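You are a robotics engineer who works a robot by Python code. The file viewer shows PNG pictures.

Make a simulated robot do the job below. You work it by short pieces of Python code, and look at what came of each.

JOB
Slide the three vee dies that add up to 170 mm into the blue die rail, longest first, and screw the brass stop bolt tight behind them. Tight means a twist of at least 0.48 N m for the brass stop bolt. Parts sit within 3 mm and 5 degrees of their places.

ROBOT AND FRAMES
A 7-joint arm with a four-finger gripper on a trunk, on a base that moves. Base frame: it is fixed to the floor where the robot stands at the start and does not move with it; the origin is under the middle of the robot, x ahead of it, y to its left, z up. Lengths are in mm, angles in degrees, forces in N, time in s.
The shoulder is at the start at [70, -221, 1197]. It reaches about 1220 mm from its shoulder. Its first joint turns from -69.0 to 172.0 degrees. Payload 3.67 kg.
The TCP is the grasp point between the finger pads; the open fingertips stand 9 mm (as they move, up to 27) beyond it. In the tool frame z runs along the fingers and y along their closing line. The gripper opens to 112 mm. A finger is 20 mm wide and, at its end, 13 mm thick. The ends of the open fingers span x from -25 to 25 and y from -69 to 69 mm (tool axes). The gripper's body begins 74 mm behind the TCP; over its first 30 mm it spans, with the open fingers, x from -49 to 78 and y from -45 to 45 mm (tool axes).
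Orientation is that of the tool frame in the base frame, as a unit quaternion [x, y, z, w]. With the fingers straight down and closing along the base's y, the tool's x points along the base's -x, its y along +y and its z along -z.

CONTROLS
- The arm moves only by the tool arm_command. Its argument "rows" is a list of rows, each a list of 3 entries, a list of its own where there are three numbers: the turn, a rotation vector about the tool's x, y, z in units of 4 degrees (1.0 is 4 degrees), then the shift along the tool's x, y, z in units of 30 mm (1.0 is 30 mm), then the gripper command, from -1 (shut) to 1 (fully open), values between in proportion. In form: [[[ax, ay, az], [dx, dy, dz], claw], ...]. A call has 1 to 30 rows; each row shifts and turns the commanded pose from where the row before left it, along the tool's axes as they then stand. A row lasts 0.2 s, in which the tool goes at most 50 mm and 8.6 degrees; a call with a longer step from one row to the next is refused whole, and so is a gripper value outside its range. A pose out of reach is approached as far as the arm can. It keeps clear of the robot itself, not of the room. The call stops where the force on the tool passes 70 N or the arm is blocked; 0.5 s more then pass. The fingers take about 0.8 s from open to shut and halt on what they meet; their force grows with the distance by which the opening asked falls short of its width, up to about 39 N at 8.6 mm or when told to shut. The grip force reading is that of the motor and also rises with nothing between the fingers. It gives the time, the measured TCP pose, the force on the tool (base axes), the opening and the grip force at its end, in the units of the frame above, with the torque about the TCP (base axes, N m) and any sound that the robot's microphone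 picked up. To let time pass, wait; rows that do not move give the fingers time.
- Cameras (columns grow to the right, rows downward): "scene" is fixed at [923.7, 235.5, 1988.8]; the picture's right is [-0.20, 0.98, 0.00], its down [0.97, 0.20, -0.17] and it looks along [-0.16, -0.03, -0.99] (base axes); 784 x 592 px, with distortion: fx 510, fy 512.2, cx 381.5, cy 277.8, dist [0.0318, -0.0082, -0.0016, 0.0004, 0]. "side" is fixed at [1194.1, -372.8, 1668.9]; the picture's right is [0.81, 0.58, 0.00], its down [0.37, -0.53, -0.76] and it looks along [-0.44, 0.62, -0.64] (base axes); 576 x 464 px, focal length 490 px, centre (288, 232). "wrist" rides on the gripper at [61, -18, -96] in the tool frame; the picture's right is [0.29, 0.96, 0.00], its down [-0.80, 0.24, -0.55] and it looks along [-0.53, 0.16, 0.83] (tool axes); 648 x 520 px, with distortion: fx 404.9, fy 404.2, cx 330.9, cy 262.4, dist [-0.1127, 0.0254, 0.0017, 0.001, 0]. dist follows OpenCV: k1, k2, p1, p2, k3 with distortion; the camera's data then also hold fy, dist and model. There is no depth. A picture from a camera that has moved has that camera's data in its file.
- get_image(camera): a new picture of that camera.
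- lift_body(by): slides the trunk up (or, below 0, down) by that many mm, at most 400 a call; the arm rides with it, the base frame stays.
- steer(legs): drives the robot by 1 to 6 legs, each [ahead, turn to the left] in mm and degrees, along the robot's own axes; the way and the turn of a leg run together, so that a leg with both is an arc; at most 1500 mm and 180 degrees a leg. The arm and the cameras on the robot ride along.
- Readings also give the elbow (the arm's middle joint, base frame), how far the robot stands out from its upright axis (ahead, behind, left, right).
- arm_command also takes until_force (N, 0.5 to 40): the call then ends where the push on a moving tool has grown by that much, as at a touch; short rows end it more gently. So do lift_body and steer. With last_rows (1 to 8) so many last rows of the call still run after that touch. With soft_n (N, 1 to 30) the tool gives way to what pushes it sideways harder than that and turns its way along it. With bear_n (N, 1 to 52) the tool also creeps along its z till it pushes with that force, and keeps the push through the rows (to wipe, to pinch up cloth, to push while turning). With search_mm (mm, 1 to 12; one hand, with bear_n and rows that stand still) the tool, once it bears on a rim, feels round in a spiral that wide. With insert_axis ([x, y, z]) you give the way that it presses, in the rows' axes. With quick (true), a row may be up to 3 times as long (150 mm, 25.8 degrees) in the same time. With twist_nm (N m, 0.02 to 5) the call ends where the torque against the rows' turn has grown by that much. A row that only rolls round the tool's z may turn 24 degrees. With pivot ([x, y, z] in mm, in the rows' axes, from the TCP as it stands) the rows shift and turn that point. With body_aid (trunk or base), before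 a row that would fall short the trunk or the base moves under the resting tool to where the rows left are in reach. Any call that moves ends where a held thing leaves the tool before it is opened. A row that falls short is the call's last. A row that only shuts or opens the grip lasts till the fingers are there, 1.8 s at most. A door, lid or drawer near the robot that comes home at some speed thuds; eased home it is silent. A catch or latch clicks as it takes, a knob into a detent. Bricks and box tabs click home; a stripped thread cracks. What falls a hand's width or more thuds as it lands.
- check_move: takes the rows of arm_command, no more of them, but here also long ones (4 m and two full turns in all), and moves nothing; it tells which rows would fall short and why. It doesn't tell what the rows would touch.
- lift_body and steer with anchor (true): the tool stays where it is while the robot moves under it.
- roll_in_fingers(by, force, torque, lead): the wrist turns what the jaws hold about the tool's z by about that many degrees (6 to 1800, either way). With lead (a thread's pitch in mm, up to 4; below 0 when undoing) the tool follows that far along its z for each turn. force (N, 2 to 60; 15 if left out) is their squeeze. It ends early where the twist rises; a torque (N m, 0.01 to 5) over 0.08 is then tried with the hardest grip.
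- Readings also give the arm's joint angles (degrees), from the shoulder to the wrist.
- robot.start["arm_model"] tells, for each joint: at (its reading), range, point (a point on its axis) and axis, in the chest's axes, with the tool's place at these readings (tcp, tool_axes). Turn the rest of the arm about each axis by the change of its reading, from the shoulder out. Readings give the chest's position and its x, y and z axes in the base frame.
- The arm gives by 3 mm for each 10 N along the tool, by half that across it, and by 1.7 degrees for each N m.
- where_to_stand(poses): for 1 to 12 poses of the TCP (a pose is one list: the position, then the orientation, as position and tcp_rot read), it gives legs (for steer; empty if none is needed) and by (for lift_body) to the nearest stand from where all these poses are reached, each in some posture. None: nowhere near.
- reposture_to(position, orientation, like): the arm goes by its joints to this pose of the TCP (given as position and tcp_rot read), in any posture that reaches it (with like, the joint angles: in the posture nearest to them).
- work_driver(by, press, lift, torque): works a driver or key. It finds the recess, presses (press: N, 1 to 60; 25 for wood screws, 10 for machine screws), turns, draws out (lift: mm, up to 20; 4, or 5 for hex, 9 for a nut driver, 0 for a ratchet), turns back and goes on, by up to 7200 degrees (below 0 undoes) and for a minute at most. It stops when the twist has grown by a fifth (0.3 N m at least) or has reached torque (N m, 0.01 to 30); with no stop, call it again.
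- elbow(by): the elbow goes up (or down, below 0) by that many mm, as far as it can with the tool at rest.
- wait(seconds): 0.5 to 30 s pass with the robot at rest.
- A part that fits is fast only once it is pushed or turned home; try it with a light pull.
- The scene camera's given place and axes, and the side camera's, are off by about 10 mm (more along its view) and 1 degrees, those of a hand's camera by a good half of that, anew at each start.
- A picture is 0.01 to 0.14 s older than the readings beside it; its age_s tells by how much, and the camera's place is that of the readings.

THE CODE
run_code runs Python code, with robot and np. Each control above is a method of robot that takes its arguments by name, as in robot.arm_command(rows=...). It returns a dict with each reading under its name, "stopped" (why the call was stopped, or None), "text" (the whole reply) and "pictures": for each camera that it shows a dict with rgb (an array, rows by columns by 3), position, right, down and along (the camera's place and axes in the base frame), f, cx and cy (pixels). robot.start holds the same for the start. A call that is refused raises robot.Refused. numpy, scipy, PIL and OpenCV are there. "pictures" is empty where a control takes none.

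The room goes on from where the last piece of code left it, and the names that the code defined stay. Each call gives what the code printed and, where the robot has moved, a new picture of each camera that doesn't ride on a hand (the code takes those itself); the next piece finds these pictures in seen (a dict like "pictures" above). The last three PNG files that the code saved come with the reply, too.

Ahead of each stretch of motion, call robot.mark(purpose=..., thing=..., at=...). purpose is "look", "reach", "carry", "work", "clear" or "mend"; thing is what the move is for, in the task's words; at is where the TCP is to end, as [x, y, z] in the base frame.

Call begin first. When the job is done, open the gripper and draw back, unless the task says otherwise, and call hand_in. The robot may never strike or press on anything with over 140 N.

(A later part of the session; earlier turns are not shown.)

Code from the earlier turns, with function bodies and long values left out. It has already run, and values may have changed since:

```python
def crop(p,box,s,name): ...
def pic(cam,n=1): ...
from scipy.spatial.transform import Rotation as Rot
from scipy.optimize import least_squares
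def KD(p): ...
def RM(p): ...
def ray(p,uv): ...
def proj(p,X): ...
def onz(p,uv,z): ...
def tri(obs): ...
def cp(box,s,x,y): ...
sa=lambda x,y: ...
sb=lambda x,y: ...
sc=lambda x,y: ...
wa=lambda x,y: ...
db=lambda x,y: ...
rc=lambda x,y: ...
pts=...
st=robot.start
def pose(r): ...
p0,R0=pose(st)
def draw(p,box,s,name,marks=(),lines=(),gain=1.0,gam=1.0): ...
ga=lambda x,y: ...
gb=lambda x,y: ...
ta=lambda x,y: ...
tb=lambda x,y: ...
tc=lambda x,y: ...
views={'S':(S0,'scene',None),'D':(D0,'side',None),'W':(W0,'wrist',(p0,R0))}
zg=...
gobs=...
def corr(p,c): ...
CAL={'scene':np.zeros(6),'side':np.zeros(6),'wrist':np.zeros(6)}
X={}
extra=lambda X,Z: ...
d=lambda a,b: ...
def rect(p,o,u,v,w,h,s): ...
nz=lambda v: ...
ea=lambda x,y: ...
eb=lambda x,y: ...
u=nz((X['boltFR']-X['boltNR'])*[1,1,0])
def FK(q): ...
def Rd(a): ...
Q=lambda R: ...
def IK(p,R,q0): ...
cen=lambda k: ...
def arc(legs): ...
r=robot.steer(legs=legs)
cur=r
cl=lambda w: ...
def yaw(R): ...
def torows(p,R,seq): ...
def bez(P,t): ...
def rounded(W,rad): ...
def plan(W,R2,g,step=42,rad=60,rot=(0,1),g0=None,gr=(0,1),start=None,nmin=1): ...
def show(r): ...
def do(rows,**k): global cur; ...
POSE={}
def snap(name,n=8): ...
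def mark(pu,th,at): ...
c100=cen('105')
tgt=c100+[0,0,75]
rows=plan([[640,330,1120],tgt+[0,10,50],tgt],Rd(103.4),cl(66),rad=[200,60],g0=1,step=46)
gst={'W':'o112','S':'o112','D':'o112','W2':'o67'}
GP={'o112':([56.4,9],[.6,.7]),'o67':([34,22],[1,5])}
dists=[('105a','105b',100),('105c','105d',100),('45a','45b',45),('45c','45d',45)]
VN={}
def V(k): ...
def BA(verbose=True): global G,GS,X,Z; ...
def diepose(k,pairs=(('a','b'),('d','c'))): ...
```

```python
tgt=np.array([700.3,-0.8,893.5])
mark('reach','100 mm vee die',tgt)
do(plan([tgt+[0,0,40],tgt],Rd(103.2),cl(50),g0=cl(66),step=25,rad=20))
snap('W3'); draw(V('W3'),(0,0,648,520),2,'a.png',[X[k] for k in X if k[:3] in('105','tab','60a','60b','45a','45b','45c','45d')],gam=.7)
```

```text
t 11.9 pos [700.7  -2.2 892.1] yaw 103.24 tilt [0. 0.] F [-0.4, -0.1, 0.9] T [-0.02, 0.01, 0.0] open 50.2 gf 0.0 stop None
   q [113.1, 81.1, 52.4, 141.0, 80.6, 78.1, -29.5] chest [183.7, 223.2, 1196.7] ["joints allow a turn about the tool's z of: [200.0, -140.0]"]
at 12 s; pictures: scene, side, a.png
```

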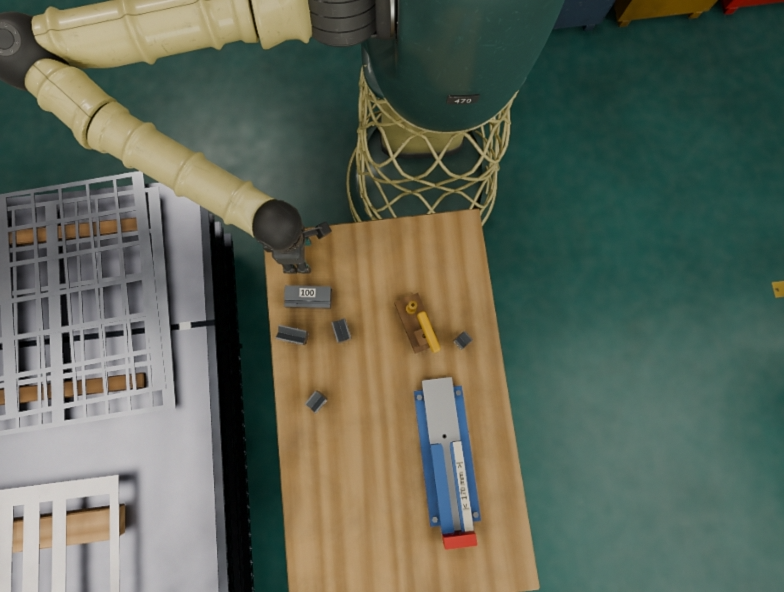

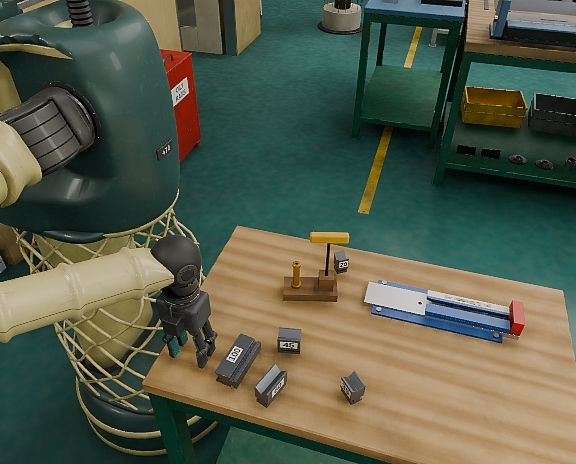

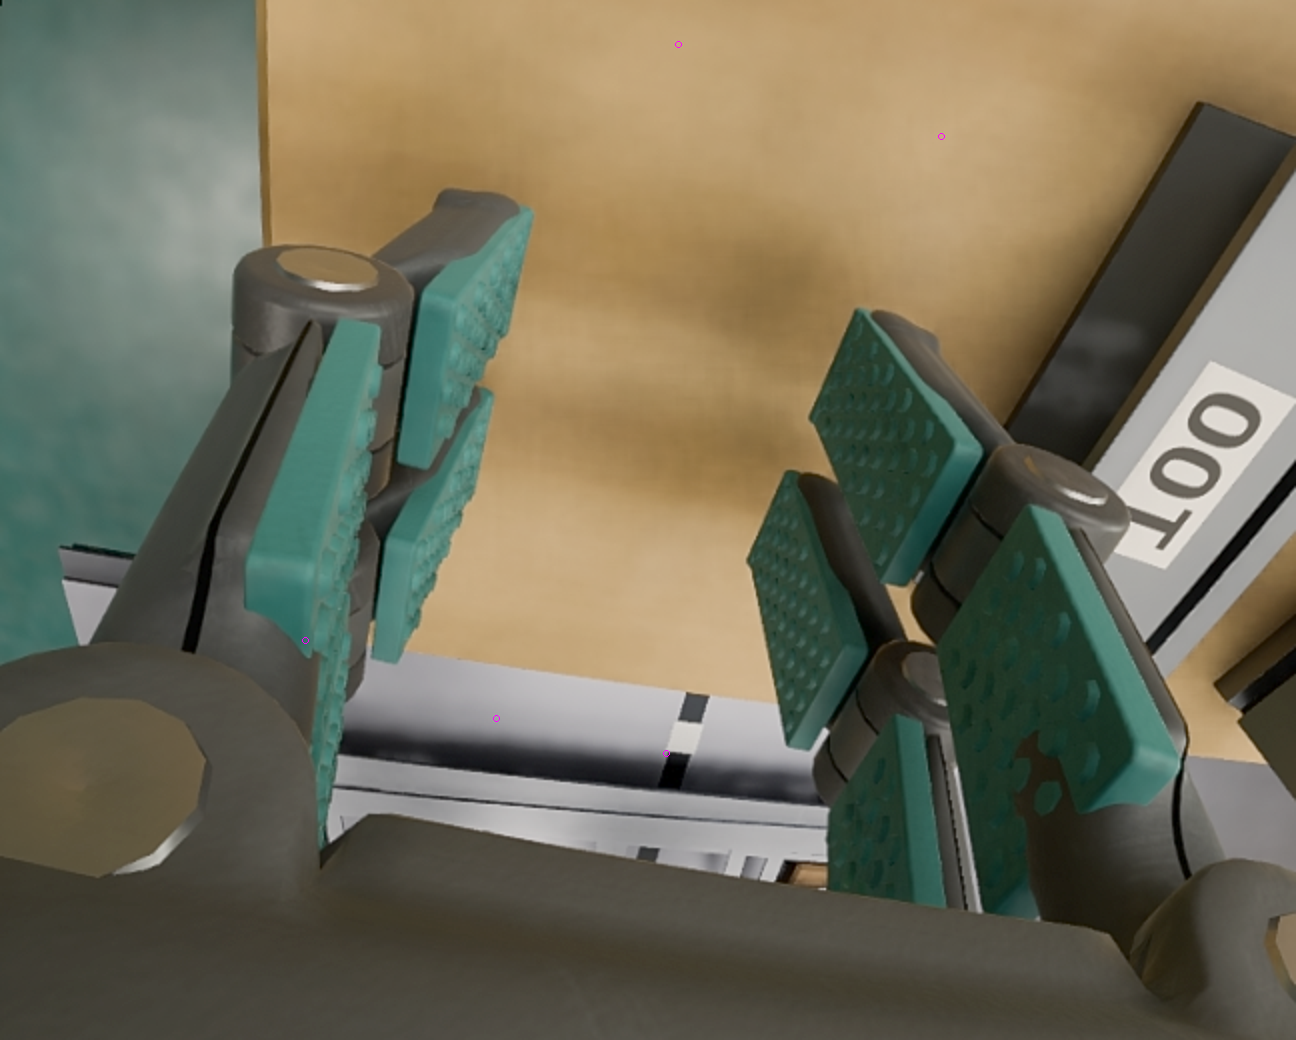

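```python
print(cur['text'])
for w in plan([tgt+[0,0,40],tgt],Rd(103.2),cl(50),g0=cl(66),step=25,rad=20,start=POSE['W2']): print(np.array(w[0])*4,np.array(w[1])*30,w[2])
views['S3']=(pic('scene',4),'scene',None); views['D3']=(pic('side',4),'side',None)
ks=[X[k] for k in X if k[:2] in('10','60','45','35')]
draw(V('S3'),(240,210,380,360),7,'a.png',ks); draw(V('D3'),(140,280,320,420),7,'b.png',ks)
draw(V('W3'),(0,0,648,520),2,'c.png',ks,lines=[np.linspace(X['tabNR'],X['tabNL'],30)[:14],np.linspace(X['tabNR'],X['tabNR']+u*250,30)],gam=.7)
```

```text
clock: 11.9
position: [700.7, -2.2, 892.1]
tcp_rot: [0.621, 0.784, 0.0, 0.0]
contact_force: [-0.4, -0.1, 0.9]
wrist_torque: [-0.02, 0.01, 0.0]
opening: 50.2
gripper_force: 0.0
joint angles: [113.1, 81.1, 52.4, 141.0, 80.6, 78.1, -29.5]
elbow: [534.2, -440.6, 1218.6]
joints allow a turn about the tool's z of: [200.0, -140.0]
trunk travel left (down, up): [-645.0, 195.0]
robot x, y, heading: [184.8, 223.4, 13.7]
stands out: [505.0, 280.0, 300.0, 817.0]
chest position: [183.7, 223.2, 1196.7]
chest axes: [[0.97, 0.2431, 0.0002], [-0.2431, 0.97, 0.0004], [-0.0001, -0.0004, 1.0]]
[0.   0.   0.03] [ 0.63 -0.49  6.37] 0.1547619047619048
[0.   0.   0.06] [ 1.26 -0.97 12.74] 0.10714285714285718
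[0.   0.   0.09] [ 1.34 -1.04 19.18] 0.035714285714285754
[0.   0.   0.09] [ 0.42 -0.33 19.25] -0.03571428571428567
[0.   0.   0.06] [ 0.    0.   12.84] -0.08333333333333326
[0.   0.   0.03] [0.   0.   6.42] -0.1071428571428571
at 12 s; pictures: a.png, b.png, c.png
```

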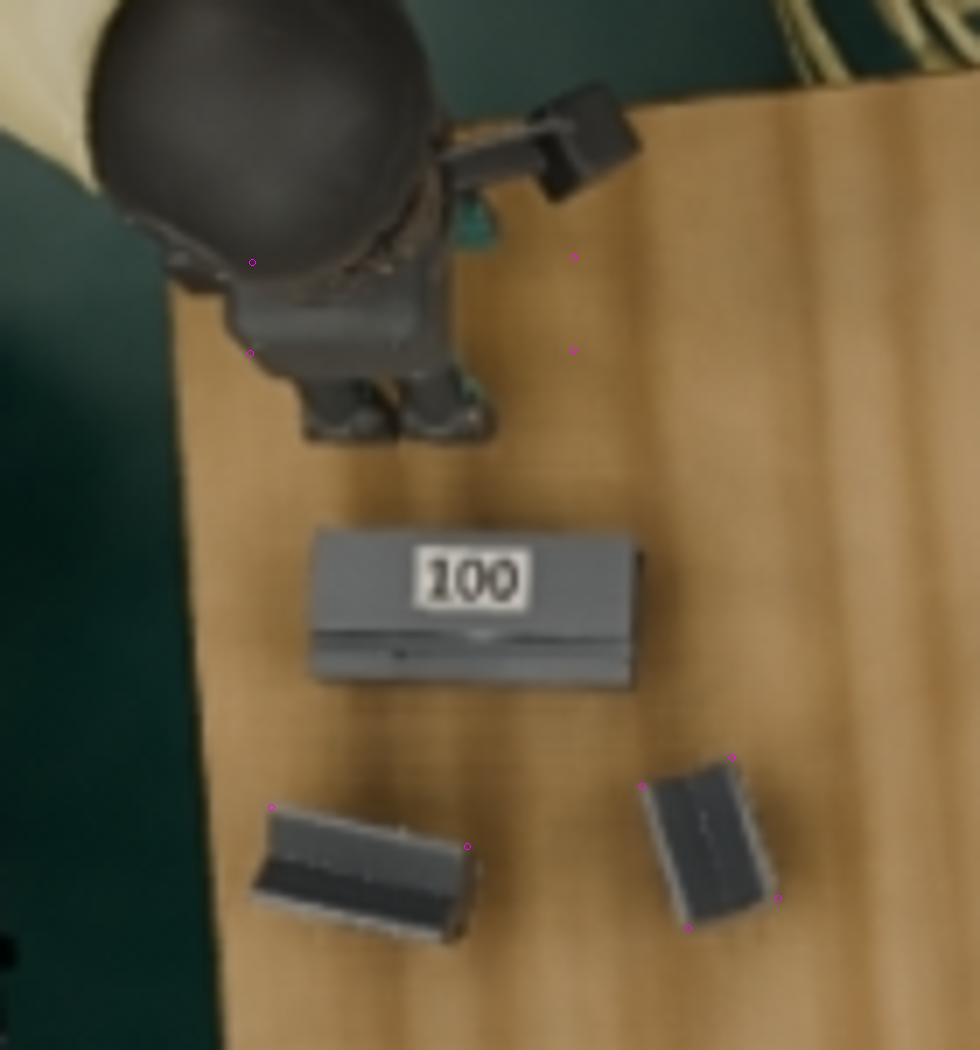

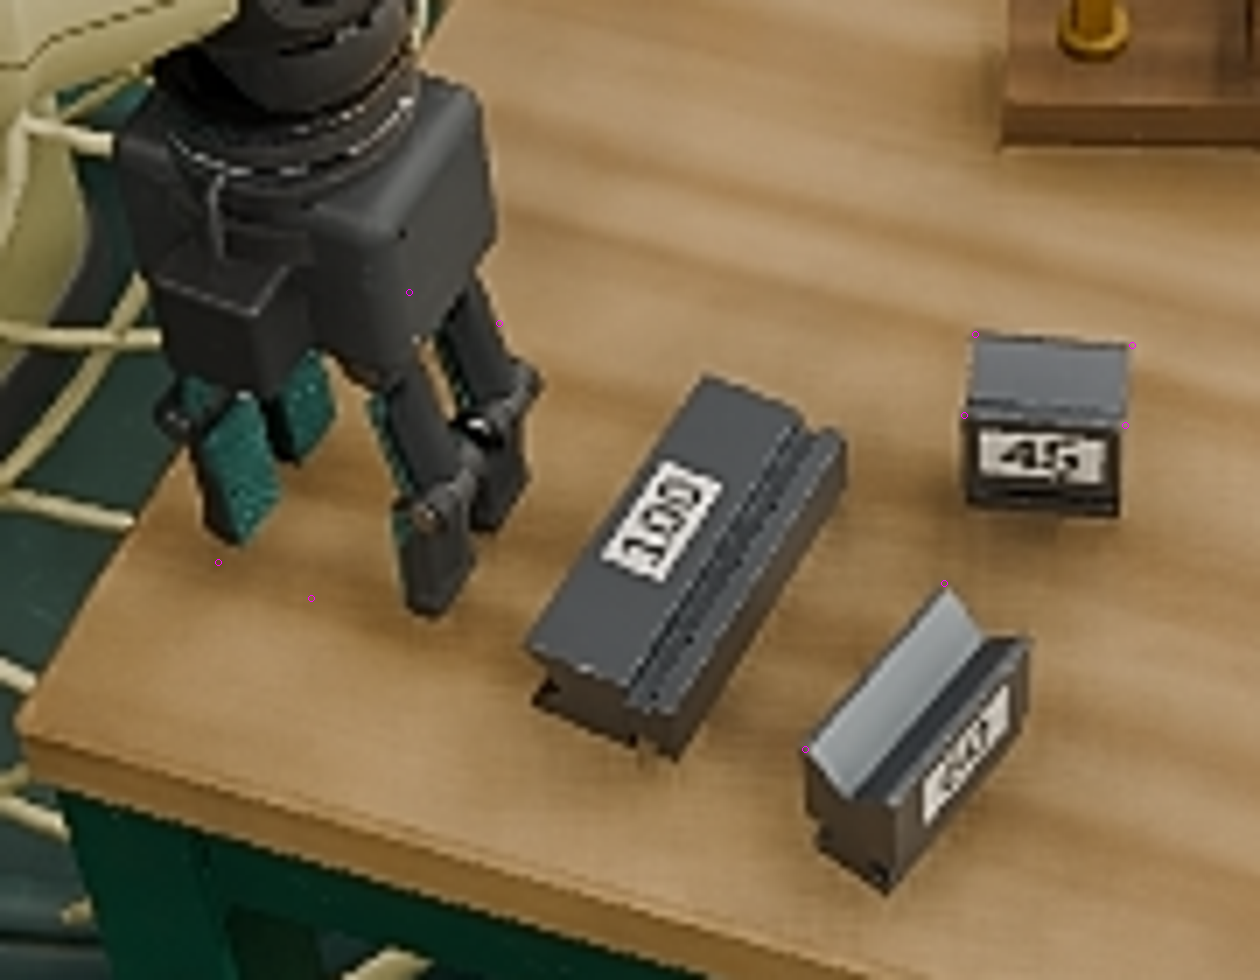

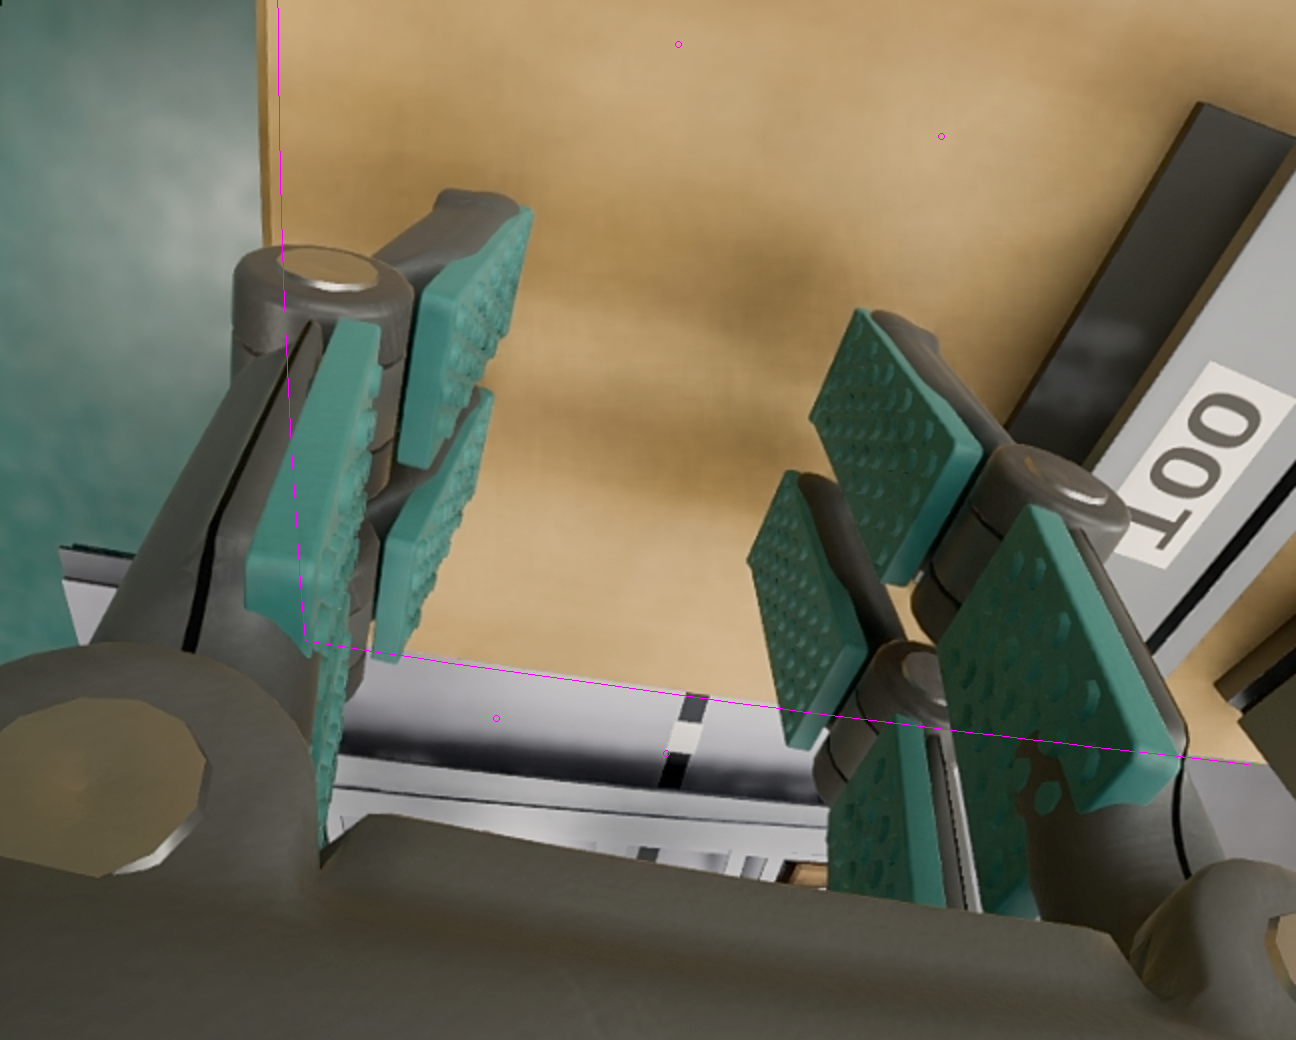

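```python
s3=lambda x,y:cp((240,210),7,x,y); d3=lambda x,y:cp((140,280),7,x,y)
pts['lA']=dict(S=s3(638,537),D=d3(707,374)); pts['lB']=dict(S=s3(316,528),D=d3(524,648))
pts['lTR']=dict(S=s3(531,549),D=d3(664,459),W3=wa(1211,361)); pts['lBL']=dict(S=s3(414,609),D=d3(663,583),W3=wa(1166,569))
pts['lTL']=dict(S=s3(416,546),D=d3(602,556)); pts['lBR']=dict(S=s3(529,613),D=d3(723,481))
pts['lfA']=dict(S=s3(632,687),D=d3(848,437)); pts['lfB']=dict(S=s3(310,678),D=d3(676,715))
pts['llow']=dict(W3=wa(1198,101)); X['llow']=onz(V('W3'),wa(1198,101),848)
zg['ly']=['lA','lB','lTR','lBL','lTL','lBR']; zg['table'].append('llow')
gst['W3']='o50'; GP['o50']=([25,21],[1,5])
for key,uv in {(2,-1):(534,209),(-1,-1):(494,392),(2,1):(858,308),(1,1):(808,418),(-1,1):(787,470),(-2,1):(746,561)}.items(): gobs.append(('W3',POSE['W3'],key,wa(*uv)))
extra=lambda X,z:list((X['llow']-X['lA'])[:2]/.5)
BA()
for k in ['lA','lB','lTR','lBL','lTL','lBR','lfA','lfB','llow']: print(k,X[k])
for a,b in(('lB','lA'),('lfB','lfA')): v=X[b]-X[a]; print(np.degrees(np.arctan2(v[1],v[0])),np.linalg.norm(v))
for (a,b,z) in (((1198,101),(1003,426),Z['table']),((1296,167),(1092,471),Z['ly'])):
    v=onz(V('W3'),wa(*a),z)-onz(V('W3'),wa(*b),z); print(np.degrees(np.arctan2(v[1],v[0])),onz(V('W3'),wa(*a),z))
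print(d('105a','105c'),d('105b','105d'),X['hole'])
```

```text
rms 1.3057712990152253 [(('grip', 'W3', 2, -1), 15.3), (('grip', 'W3', -1, -1), 14.1), (('grip', 'W3', 1, 1), 3.8), (('grip', 'W3', -2, 1), 3.6), (('grip', 'W2', 2, -1), -3.5), (('grip', 'W3', 2, -1), 3.0)]
{'scene': array([  0.12, -12.96,  15.71,   0.81,  -0.24,  -0.63]), 'side': array([-3.4 , -0.95,  3.32,  0.16,  0.12, -0.5 ]), 'wrist': array([-0.18,  6.19,  4.64,  0.48,  0.15,  0.13])} [24.99  5.11] {'o112': array([56.72,  9.08]), 'o67': array([33.38, 19.31]), 'o50': array([23.99, 25.45])} {'table': 847.9, 'plate': 862.2, 'bolts': 861.8, 'red': 898.3, 'block': 870.4, 'die': 895.3, 'ly': 879.3}
sd wrist [0.39 0.49 0.99 0.14 0.16 0.08] z [1.31 1.66 1.68 1.74 1.56 1.19 1.22] hole [1.32 1.33 1.66]
lA [752.8   82.23 879.31]
lB [772.16 -16.63 879.31]
lTR [764.07  50.58 879.34]
lBL [788.76  20.15 879.29]
lTL [770.41  16.39 879.32]
lBR [782.15  55.08 879.32]
lfA [797.99  90.64 875.  ]
lfB [817.04  -7.18 875.73]
llow [752.64  82.34 847.9 ]
101.07918757123089 100.73817283768221
101.0212026032433 99.65827493159438
100.7027025995119 [752.6   82.35 847.9 ]
100.83210494742 [752.56  76.17 879.31]
29.0 29.5 [1007.1   385.88  862.22]
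at 12 s; pictures: none, as the robot has not moved
```

```python
for k in ['W','W2','W3']:
    p,R=POSE[k]; v=views[k][0]; print(k,R.T@(v['position']-p),np.degrees(Rot.from_matrix(R.T@RM(v)).as_rotvec()))
g=robot.get_image(camera='wrist'); print(g.keys(),g['pictures']['wrist']['position'],views['W3'][0]['position'])
for c,(pp,RR),(xi,ys),uv in gobs:
    if c[0]=='W':
        o,v=ray(corr(views[c][0],CAL['wrist']),uv); o=RR.T@(o-pp); v=RR.T@v; xx=np.sign(xi)*(25 if abs(xi)==2 else 5); print(c,xi,ys,o+v*(xx-o[0])/v[0])
```

```text
W [ 61.47 -17.11 -95.87] [-29.03 -21.49  70.99]
W2 [ 59.31 -16.46 -97.6 ] [-28.75 -21.26  70.79]
W3 [ 60.66 -19.02 -96.4 ] [-28.86 -21.51  71.  ]
dict_keys(['stopped', 'text', 'taken', 'pictures']) [668.3  52.5 988.5] [668.3  52.5 988.5]
W 2 -1 [ 25.   -56.81   9.31]
W 1 -1 [  5.   -56.66   9.54]
W -1 -1 [ -5.   -56.75   9.42]
W -2 -1 [-25.  -56.4   8.5]
W 2 1 [25.   57.52 10.15]
W 1 1 [ 5.   57.41  9.65]
W -1 1 [-5.   56.95  9.2 ]
W -2 1 [-25.    56.71   8.82]
W2 2 -1 [ 25.   -32.62  16.25]
W2 1 -1 [  5.   -33.37  20.83]
W2 -1 -1 [ -5.   -33.04  19.03]
W2 2 1 [25.   32.74 17.14]
W2 1 1 [ 5.   33.83 19.84]
W2 -1 1 [-5.   33.83 19.42]
W2 -2 1 [-25.    33.77  19.83]
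W3 2 -1 [ 25.   -27.45  24.08]
W3 -1 -1 [ -5.   -27.56  24.31]
W3 2 1 [25.   22.77 23.38]
W3 1 1 [ 5.   22.83 24.69]
W3 -1 1 [-5.   22.97 24.3 ]
W3 -2 1 [-25.    22.78  24.34]
at 12 s; pictures: none, as the robot has not moved
```

```python
def camtool():
    P_=[POSE[k][1].T@(views[k][0]['position']-POSE[k][0]) for k in POSE]; R_=Rot.from_matrix([POSE[k][1].T@RM(views[k][0]) for k in POSE]).mean().as_matrix()
    return np.clip(np.mean(P_,0),np.array([61,-18,-96])-.5,np.array([61,-18,-96])+.5),R_
def toolpose(k):
    a,Rc=camtool(); R=RM(views[k][0])@Rc.T; return views[k][0]['position']-R@a,R
def VT(k=None):
    a,Rc=camtool(); q=dict(views[k or 'W'][0]); q['position']=a; q['right'],q['down'],q['along']=Rc.T; return corr(q,CAL['wrist'])
def regob():
    global gobs
    gobs=[(c,toolpose(c) if c[0]=='W' else ps,key,uv) for c,ps,key,uv in gobs]
gobs=[o for o in gobs if not(o[0]=='W2' and o[2][0]==2)]
regob()
import inspect
def BA(verbose=True):
    global X,Z,G,GS
    regob(); names=list(pts)
    X0=[X[n] if n in X else (tri([(V(c),uv) for c,uv in pts[n].items()])[0] if len(pts[n])>1 else [onz(V(c),uv,860) for c,uv in pts[n].items()][0]) for n in names]
    zn=list(zg); gn=list(GP); wn=[k for k in views if views[k][1]=='wrist' and any(k in o for o in pts.values())]
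    parts=[np.r_[CAL['scene'],CAL['side'],CAL['wrist']],[25,5],np.ravel([GP[g][0] for g in gn]),[X0[names.index(zg[g][0])][2] for g in zn],np.ravel([VN.get(k,np.zeros(6)) for k in wn]),np.ravel(X0)]
    ix=np.cumsum([len(a) for a in parts])[:-1]; x0=np.concatenate(parts)
    def un(x):
        a,g,gs,z,w,xx=np.split(x,ix)
        return dict(zip(['scene','side','wrist'],a.reshape(3,6))),g,dict(zip(gn,gs.reshape(-1,2))),dict(zip(zn,z)),dict(zip(wn,w.reshape(-1,6))),dict(zip(names,xx.reshape(-1,3)))
    used=sorted(set(c for o in pts.values() for c in o)|set(o[0] for o in gobs))
    def f(x,lab=False):
        cal,g,gs,z,w,XX=un(x); V0={k:corr(views[k][0],cal[views[k][1]]) for k in used}; r=[];L=[]
        for c in V0:
            ns=[n for n in names if c in pts[n]]
            if not ns: continue
            vv=corr(V0[c],w[c]) if c in w else V0[c]
            e=(proj(vv,np.array([XX[n] for n in ns]))-np.array([pts[n][c] for n in ns]))/(.35 if views[c][1]!='wrist' else .6)
            r+=list(e.ravel()); L+=[(n,c) for n in ns for _ in(0,1)]
        for c,(pp,RR),(xi,ys),uv in gobs:
            y,zz=gs[gst[c]]; q=pp+RR@np.array([np.sign(xi)*(g[0] if abs(xi)==2 else g[1]),ys*y,zz])
            r+=list((proj(V0[c],q)-uv)/.8); L+=[('grip',c,xi,ys)]*2
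        r+=list((g-[25,5])/[.6,.8]); L+=['g']*2
        for k in gn: r+=list((gs[k]-GP[k][0])/GP[k][1]); L+=[k]*2
        for k in wn: r+=list(w[k]/[.9,.9,.9,.13,.13,.13]); L+=[('pose',k)]*6
        for k,s in(('scene',1),('side',1),('wrist',.55)): r+=list(cal[k]/(np.array([7,7,12,.8,.8,.8])*s)); L+=[k]*6
        for k in zn:
            for n in zg[k]: r.append((XX[n][2]-z[k])/.1); L.append(('z',n))
        for a,b,d in dists: r.append((np.linalg.norm(XX[a]-XX[b])-d)/.3); L.append(('d',a,b))
        e=list(extra(XX,z)); r+=e; L+=[('extra',i) for i in range(len(e))]
        return (np.array(r),L) if lab else np.array(r)
    s=least_squares(f,x0,loss='soft_l1',f_scale=2,x_scale='jac',max_nfev=12)
    cal,G,GS,Z,w,X=un(s.x); CAL.update(cal); VN.update(w)
    r,L=f(s.x,True)
    if verbose:
        print('rms',np.sqrt(np.mean(r**2)),[(L[i],round(float(r[i]),1)) for i in np.argsort(-abs(r))[:6]])
        print(CAL,G,GS,{k:round(float(v),1) for k,v in Z.items()})
        cov=np.linalg.pinv(s.jac.T@s.jac); sd=np.sqrt(np.diag(cov)); print('sd wrist',sd[12:18],'z',sd[ix[2]:ix[3]],'hole',sd[ix[4]+6:ix[4]+9])
BA()
for k in ['lA','lB','lfA','lfB','hole']: print(k,X[k])
print(d('105a','105c'),d('105b','105d'))
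def Rt(a,t): return Rd(a)@Rot.from_euler('y',t,degrees=True).as_matrix()   # t>0: fingers lean toward the tool's +x
fy=10.9; fw=Rd(fy)[:,0]; print(Rt(fy,45))
mid=(X['lA']+X['lB'])/2
gp=mid+fw*(47-30.8); gp[2]=Z['table']+31; print(gp)
H=X['hole']
Rb=np.array(cur['chest axes']).T
for up in (0,110):
    c=np.array(cur['chest position'])+[0,0,up]; q=np.array(cur['joint angles'])
    for p,R in [(gp+[0,0,70],Rt(fy,45)),(gp-60*Rt(fy,45)[:,2],Rt(fy,45)),(gp,Rt(fy,45)),(gp+[60,40,130],Rt(-20,10)),(H-60*u+[0,0,60],Rt(-71,-45)),(H-60*u+[0,0,46],Rd(19)),(H+133*u+[0,0,46],Rd(19))]:
        q,e=IK(Rb.T@(p-c),Rb.T@R,q); Pj=FK(q)[2]; print(up,q.round(0),round(e,1),round(np.linalg.norm(Pj[5]-Pj[1])),(Rb@Pj[3]+c).round(),(Rb@Pj[5]+c).round())
```

```text
rms 0.5709912953538376 [(('grip', 'W2', 1, -1), 2.8), (('35c', 'S'), 2.5), (('45d', 'D'), 2.3), (('45c', 'D'), 2.0), ('scene', -1.8), (('60b', 'S'), -1.7)]
{'scene': array([  0.47, -12.52,  13.7 ,   0.78,  -0.25,  -0.67]), 'side': array([-2.15,  0.15,  1.  ,  0.19,  0.1 , -0.53]), 'wrist': array([0.41, 5.03, 5.5 , 0.25, 0.14, 0.19])} [25.03  5.12] {'o112': array([56.29,  8.89]), 'o67': array([34.01, 23.58]), 'o50': array([25.26, 25.65])} {'table': 847.0, 'plate': 861.2, 'bolts': 860.7, 'red': 897.2, 'block': 869.6, 'die': 894.1, 'ly': 878.5}
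sd wrist [0.46 0.53 0.99 0.17 0.18 0.08] z [1.41 1.65 1.67 1.73 1.59 1.3  1.34] hole [1.48 1.47 1.65]
lA [753.92  82.23 878.5 ]
lB [773.34 -16.85 878.5 ]
lfA [799.09  90.75 873.91]
lfB [818.26  -7.32 874.62]
hole [1008.53  386.96  861.17]
28.9 29.3
[[ 0.69  0.19  0.69]
 [ 0.13 -0.98  0.13]
 [ 0.71  0.   -0.71]]
[779.54  35.75 878.02]
0 [ 79.  84.  86. 144.  37.  66.  75.] 42.6 380 [ 517. -451. 1177.] [ 673.   -1. 1104.]
0 [ 25.  85. 135. 144.  34.  63.  72.] 70.6 380 [ 483. -462. 1142.] [ 660.  -20. 1067.]
0 [ 10.  77. 147. 144.  23.  69.  71.] 19.9 380 [ 480. -448. 1064.] [ 646.    3. 1029.]
0 [ 51.  57. 140. 128.  73. 115.  90.] 0.0 503 [ 654. -325. 1030.] [ 803.   89. 1226.]
0 [ 44.  27. 147.  94.  84.  90. 130.] 0.0 734 [700. -98. 880.] [1003.  219. 1078.]
0 [ 65.  27. 117.  94.  68. 106.  54.] 0.0 735 [ 783.  -68. 1010.] [ 952.  367. 1129.]
0 [ 75.  12. 115.  54.  65.  98.  32.] 0.0 925 [ 810.   78. 1078.] [1134.  430. 1129.]
110 [ 86.  80.  59. 144.  12.  65.  92.] 1.1 380 [ 547. -436. 1278.] [ 627.    6. 1104.]
110 [ 72.  81.  66. 144.   4.  64.  94.] 17.9 380 [ 530. -442. 1257.] [ 599.   -6. 1067.]
110 [ 71.  77.  66. 139.   3.  63.  96.] 0.0 421 [ 562. -424. 1242.] [ 626.    6. 1035.]
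110 [ 87.  66.  83. 128.  73.  84.  97.] 0.0 509 [ 652. -364. 1289.] [ 803.   89. 1226.]
110 [ 66.  41. 100.  90. 110.  56. 119.] 0.0 759 [ 752. -187. 1141.] [1003.  219. 1078.]
110 [83. 29. 80. 91. 84. 76. 58.] 0.0 753 [ 812.  -78. 1245.] [ 952.  367. 1129.]
110 [81. 12. 83. 49. 89. 78. 33.] 0.0 940 [ 817.   81. 1226.] [1134.  430. 1129.]
at 12 s; pictures: none, as the robot has not moved
```

```python
mark('mend','100 mm vee die',[700.7,-1.5,1027])
cur=robot.lift_body(by=135); show(cur)
gp=mid+fw*13.5; gp[2]=880.8
CMD=(np.array([700.8,-1.3,892+135.]),Rd(103.2))
pre=gp-8*fw+[0,0,48]
rows=plan([pre+[-8,-3,35],pre],Rt(fy,45),1,g0=cl(50),gr=(0,.6),start=CMD,rad=40)
print(len(rows),robot.check_move(rows=rows)['text'])
```

```text
t 14.2 pos [ 701.1   -2.5 1026.1] yaw 103.24 tilt [0. 0.] F [0.0, 0.4, -0.3] T [0.02, 0.01, 0.02] open 50.2 gf 0.1 stop None
   q [110.9, 81.3, 54.7, 141.0, 80.5, 78.5, -29.6] chest [184.5, 222.6, 1331.5] []
15 every row is in reach
at 14 s; pictures: scene, side
```

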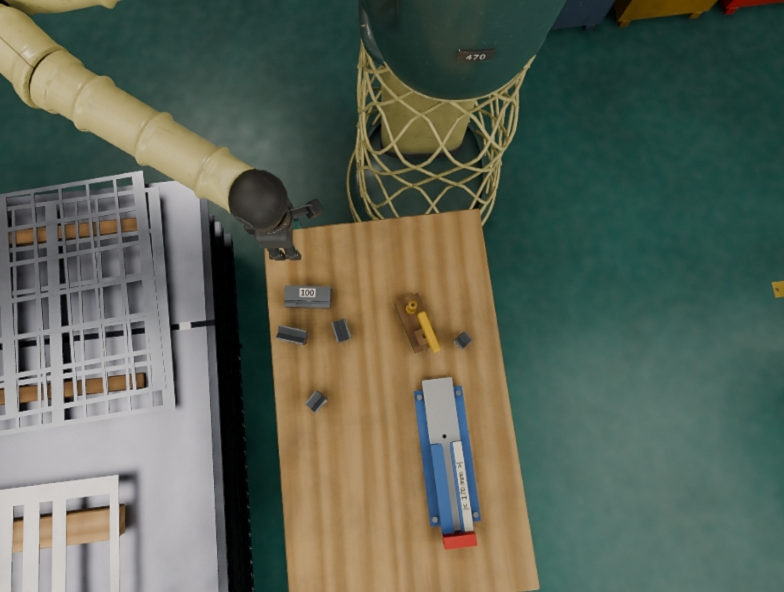

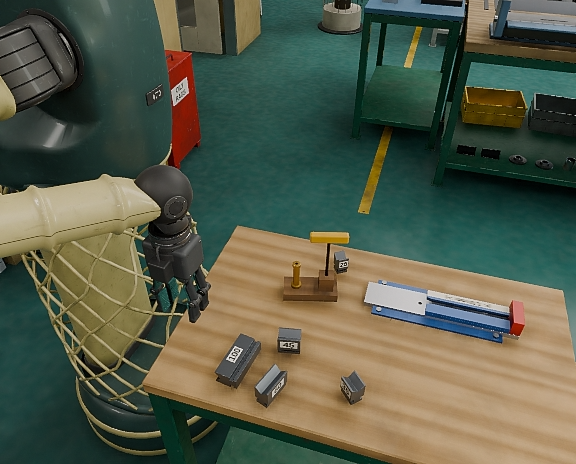

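```python
def advance(P_,rows):
    p,R=P_
    for w in rows:
        p=p+R@np.array(w[1])*30; R=R@Rot.from_rotvec(np.radians(np.array(w[0])*4)).as_matrix()
    return p,R
def do(rows,**k):
    global cur,CMD
    cur=robot.arm_command(rows=rows,**k); show(cur)
    CMD=advance(CMD,rows); p,R=pose(cur)
    print('   read-cmd',p-CMD[0],np.degrees(Rot.from_matrix(R@CMD[1].T).as_rotvec()))
    if cur['stopped'] or 'bear_n' in k or 'soft_n' in k: CMD=(p,CMD[1] if np.degrees(Rot.from_matrix(R@CMD[1].T).magnitude())<.5 else R)
    return cur
def go(W,R,g,kw={},**k): return do(plan(W,R,g,start=CMD,**k),**kw)
mark('mend','100 mm vee die',pre)
do(rows)
snap('W4'); draw(V('W4'),(0,0,648,520),2,'a.png',[X[k] for k in X if k[0]=='l' or k[:2] in('60','45')],gam=.7)
```

```text
t 17.5 pos [770.1  32.8 928.8] yaw 10.34 tilt [39.88  7.83] F [-0.1, 0.2, 0.0] T [0.01, -0.01, 0.02] open 112.0 gf 0.2 stop None
   q [87.8, 76.9, 49.3, 141.9, 3.4, 63.6, 99.5] chest [184.5, 223.0, 1331.6] ["joints allow a turn about the tool's z of: [80.0, -350.0]"]
   read-cmd [ 1.07 -0.93  0.  ] [ 0.41 -0.1  -0.17]
at 18 s; pictures: scene, side, a.png
```

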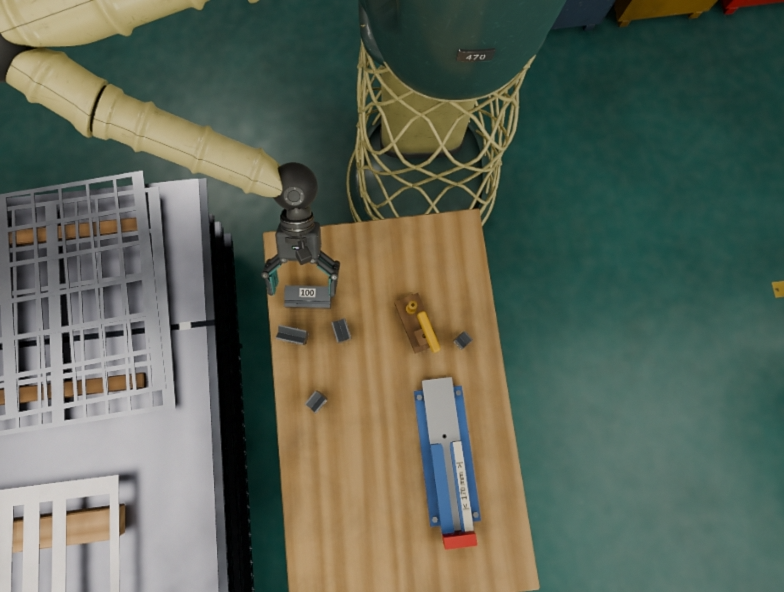

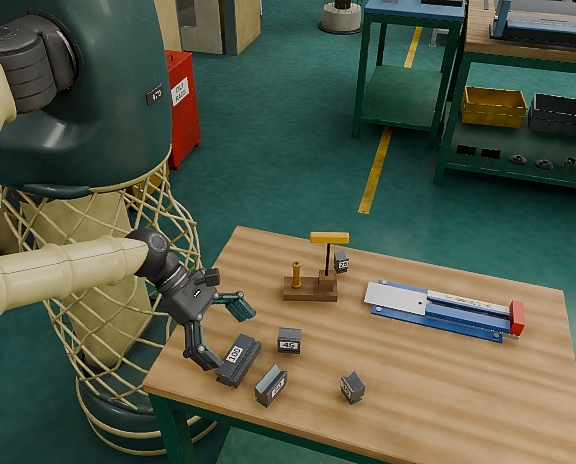

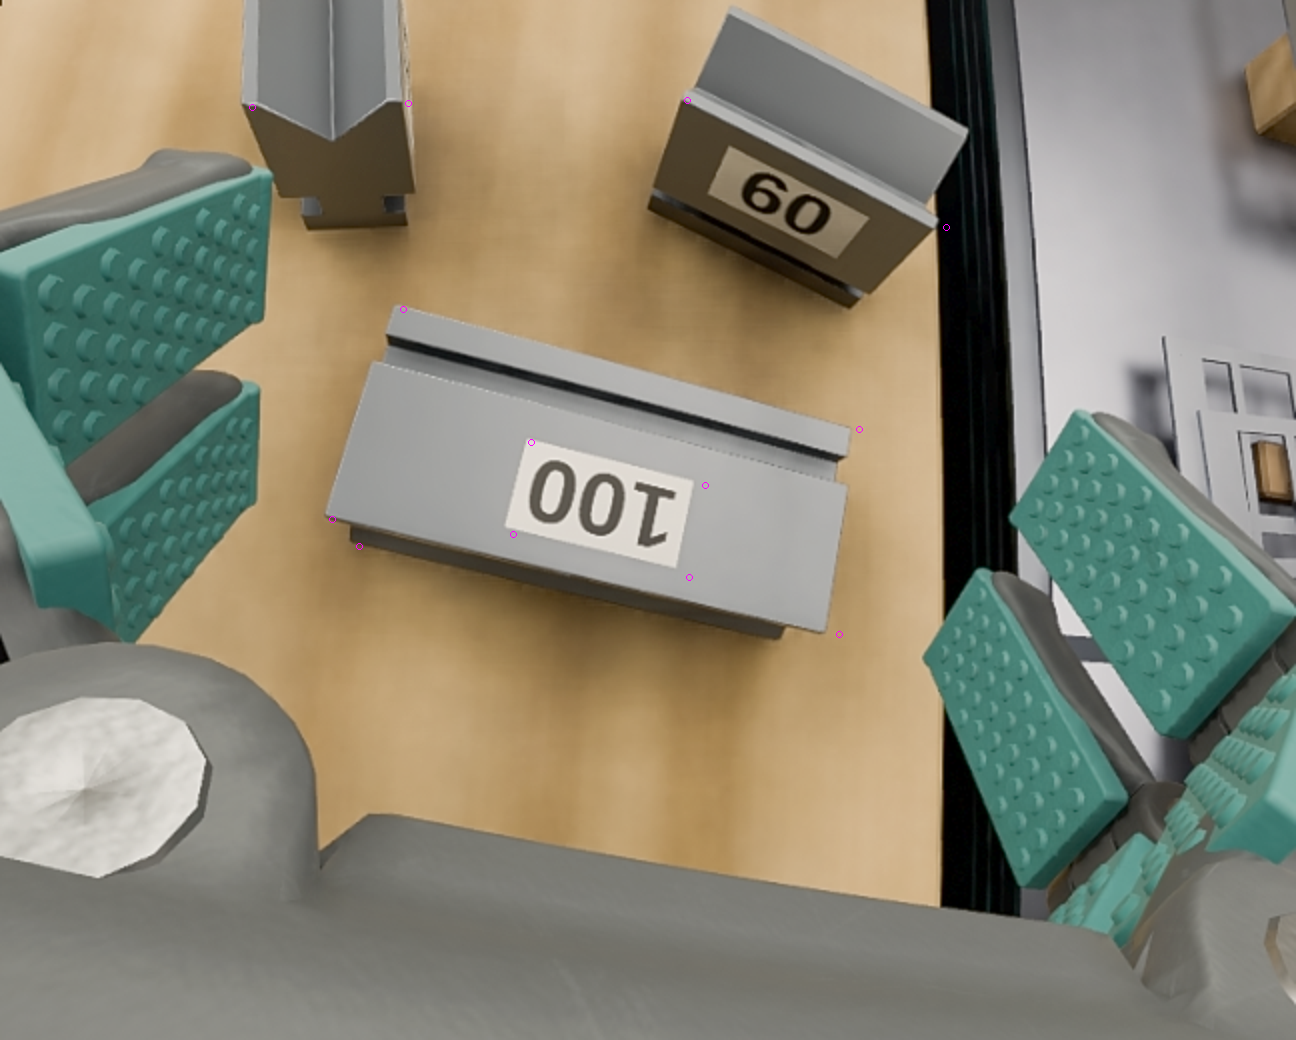

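```python
for k,uv in {'lA':(326,515),'lB':(825,632),'lTR':(505,526),'lBL':(693,480),'lTL':(676,567),'lBR':(527,438),'lfA':(396,305),'lfB':(852,428),'llow':(350,541),'45a':(242,103),'45d':(402,101),'60b':(681,99),'60a':(935,225)}.items(): pts[k]['W4']=wa(*uv)
pts['llowB']=dict(W4=wa(781,639)); X['llowB']=onz(V('W4'),wa(781,639),849)
zg['table'].remove('llow'); zg['top']=['llow','llowB']; zg['lf']=['lfA','lfB']
extra=lambda X,z:list((X['llow']-X['lA'])[:2]/.3)+list((X['llowB']-X['lB'])[:2]/.3)+[(z['ly']-z['top']-np.linalg.norm(X['105b']-X['105d']))/.3,(z['die']-z['top']-np.linalg.norm((X['lfA']-X['lA'])[:2]))/.3]
dists+=[('lA','lB',100),('lfA','lfB',100),('60a','60b',60)]
BA()
for k in ['lA','lB','lfA','lfB','hole']: print(k,X[k])
print(d('105a','105c'),d('105b','105d'),d('45a','45d'),d('lA','lB'),VN)
def truepose(k):
    vt=VT(k); v=V(k); R=RM(v)@RM(vt).T; return v['position']-R@vt['position'],R
p,R=truepose('W4'); print(p,CMD[0],POSE['W4'][0],np.degrees(Rot.from_matrix(R@CMD[1].T).as_rotvec()))
for k in ['lA','lB','lfA','lfB']: print(k,R.T@(X[k]-p))
```

```text
rms 0.7595778634036572 [(('extra', 4), 4.7), (('z', 'llowB'), -4.5), (('llowB', 'W4'), -4.0), (('grip', 'W2', 1, -1), 3.2), (('lBL', 'W4'), 2.9), (('45d', 'D'), 2.5)]
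{'scene': array([  0.52, -12.48,  13.9 ,   0.78,  -0.24,  -0.67]), 'side': array([-2.1 ,  0.14,  1.25,  0.19,  0.1 , -0.54]), 'wrist': array([0.56, 5.16, 5.39, 0.22, 0.18, 0.18])} [24.98  5.08] {'o112': array([56.24,  9.02]), 'o67': array([33.88, 23.44]), 'o50': array([25.17, 25.7 ])} {'table': 847.0, 'plate': 861.2, 'bolts': 860.7, 'red': 897.2, 'block': 869.6, 'die': 894.1, 'ly': 878.5, 'top': 847.2, 'lf': 873.9}
sd wrist [0.39 0.5  0.91 0.15 0.16 0.08] z [1.29 1.48 1.5  1.56 1.4  1.08 1.09 1.18 1.14] hole [1.17 1.25 1.49]
lA [753.93  82.21 878.48]
lB [772.98 -15.9  878.46]
lfA [799.43  90.94 873.92]
lfB [818.14  -7.35 873.94]
hole [1008.53  387.03  861.17]
28.9 29.9 29.4 99.9 {'W': array([-0.02, -0.29, -0.05,  0.04, -0.  ,  0.03]), 'W1': array([-0.19, -0.29, -0.32,  0.06, -0.05,  0.01]), 'W2': array([-0.28, -0.09,  0.99,  0.  , -0.02, -0.05]), 'W3': array([ 0.42,  0.56, -0.44, -0.02,  0.05, -0.01]), 'W4': array([ 0.76,  0.28, -0.12, -0.06,  0.18, -0.04])}
[770.91  32.55 927.65] [769.03  33.73 928.8 ] [770.1  32.8 928.8] [ 0.29 -0.01 -0.18]
lA [-40.25 -51.72  29.63]
lB [-39.58  48.22  29.64]
lfA [-10.75 -51.81  65.66]
lfB [-10.32  48.25  65.36]
at 18 s; pictures: none, as the robot has not moved
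```

```python
import types, scipy.optimize as so
def GN(f,x0,**k):
    x=np.array(x0,float)
    for it in range(5):
        r=f(x); J=np.array([(f(x+1e-3*e)-r)/1e-3 for e in np.eye(len(x))]).T
        dx=np.zeros(len(x)); w=np.ones(len(r))
        for j in range(8):
            dx=np.linalg.lstsq(J*w[:,None],-r*w,rcond=1e-9)[0]; w=(1+((r+J@dx)/2)**2)**-.25
        x=x+dx
        if abs(dx).max()<.05: break
    return types.SimpleNamespace(x=x,jac=J*w[:,None])
def least_squares(f,x0,**k): return GN(f,x0) if k.get('x_scale')=='jac' else so.least_squares(f,x0,**k)
BA()
for k in ['lA','lB','lfA','lfB','hole']: print(k,X[k])
print(d('105a','105c'),d('105b','105d'),d('45a','45d'),d('lA','lB'),VN)
p,R=truepose('W4'); print(p,CMD[0],POSE['W4'][0],np.degrees(Rot.from_matrix(R@CMD[1].T).as_rotvec()))
for k in ['lA','lB','lfA','lfB']: print(k,R.T@(X[k]-p))
```

```text
rms 0.6135330535506732 [(('grip', 'W2', 1, -1), 2.7), (('35c', 'S'), 2.5), (('60b', 'S'), -2.4), (('lBR', 'D'), 2.4), (('45d', 'D'), 2.4), (('lTR', 'D'), 2.2)]
{'scene': array([  0.33, -12.58,  14.93,   0.8 ,  -0.21,  -0.71]), 'side': array([-2.1 , -0.24,  2.91,  0.21,  0.09, -0.56]), 'wrist': array([0.7 , 5.58, 4.81, 0.35, 0.14, 0.16])} [25.07  5.13] {'o112': array([56.4 ,  8.77]), 'o67': array([34.09, 23.54]), 'o50': array([25.32, 25.62])} {'table': 847.9, 'plate': 862.0, 'bolts': 861.6, 'red': 898.0, 'block': 870.3, 'die': 894.9, 'ly': 878.9, 'top': 849.2, 'lf': 875.2}
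sd wrist [0.37 0.49 0.9  0.15 0.15 0.07] z [1.26 1.45 1.46 1.52 1.35 1.04 1.05 1.1  1.1 ] hole [1.12 1.21 1.45]
lA [753.43  82.6  878.87]
lB [772.43 -15.72 878.85]
lfA [798.41  91.22 875.2 ]
lfB [817.55  -6.96 875.21]
hole [1007.53  387.2   862.03]
28.9 29.5 29.5 100.1 {'W': array([ 0.09,  0.04, -0.04, -0.01,  0.01,  0.01]), 'W1': array([-0.1 , -0.12, -0.15,  0.03, -0.03,  0.  ]), 'W2': array([-0.23, -0.3 ,  0.76,  0.01,  0.01, -0.04]), 'W3': array([ 1.04, -0.03,  0.13,  0.01,  0.04,  0.04]), 'W4': array([ 0.77,  0.62, -0.71, -0.01,  0.06, -0.08])}
[770.46  32.71 928.14] [769.03  33.73 928.8 ] [770.1  32.8 928.8] [ 0.4   0.   -0.11]
lA [-40.36 -51.85  29.82]
lB [-39.7   48.28  29.54]
lfA [-10.61 -51.88  64.83]
lfB [-9.82 48.15 64.65]
at 18 s; pictures: none, as the robot has not moved
```

```python
mid=(X['lA']+X['lB'])/2; gp=mid+fw*13.5; gp[2]=881.2
tgt=gp+(CMD[0]-p)*.8
mark('mend','100 mm vee die',tgt)
go([tgt+[-2,0,25],tgt],Rt(fy,45),1,step=20,rad=15,kw=dict(until_force=8))
snap('W5'); draw(V('W5'),(0,0,648,520),2,'a.png',[X[k] for k in X if k[0]=='l' or k[:2] in('60','45')],gam=.7)
```

```text
t 20.0 pos [775.5  35.5 880.4] yaw 10.49 tilt [39.87  7.88] F [0.1, 1.2, 0.2] T [0.02, -0.01, 0.0] open 112.0 gf 0.0 stop None
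   q [82.0, 73.2, 49.8, 137.5, -1.8, 62.8, 104.0] chest [184.1, 223.0, 1331.8] ["joints allow a turn about the tool's z of: [70.0, -310.0]"]
   read-cmd [ 0.46 -1.3  -1.33] [ 0.37 -0.11 -0.07]
at 20 s; pictures: scene, side, a.png
```

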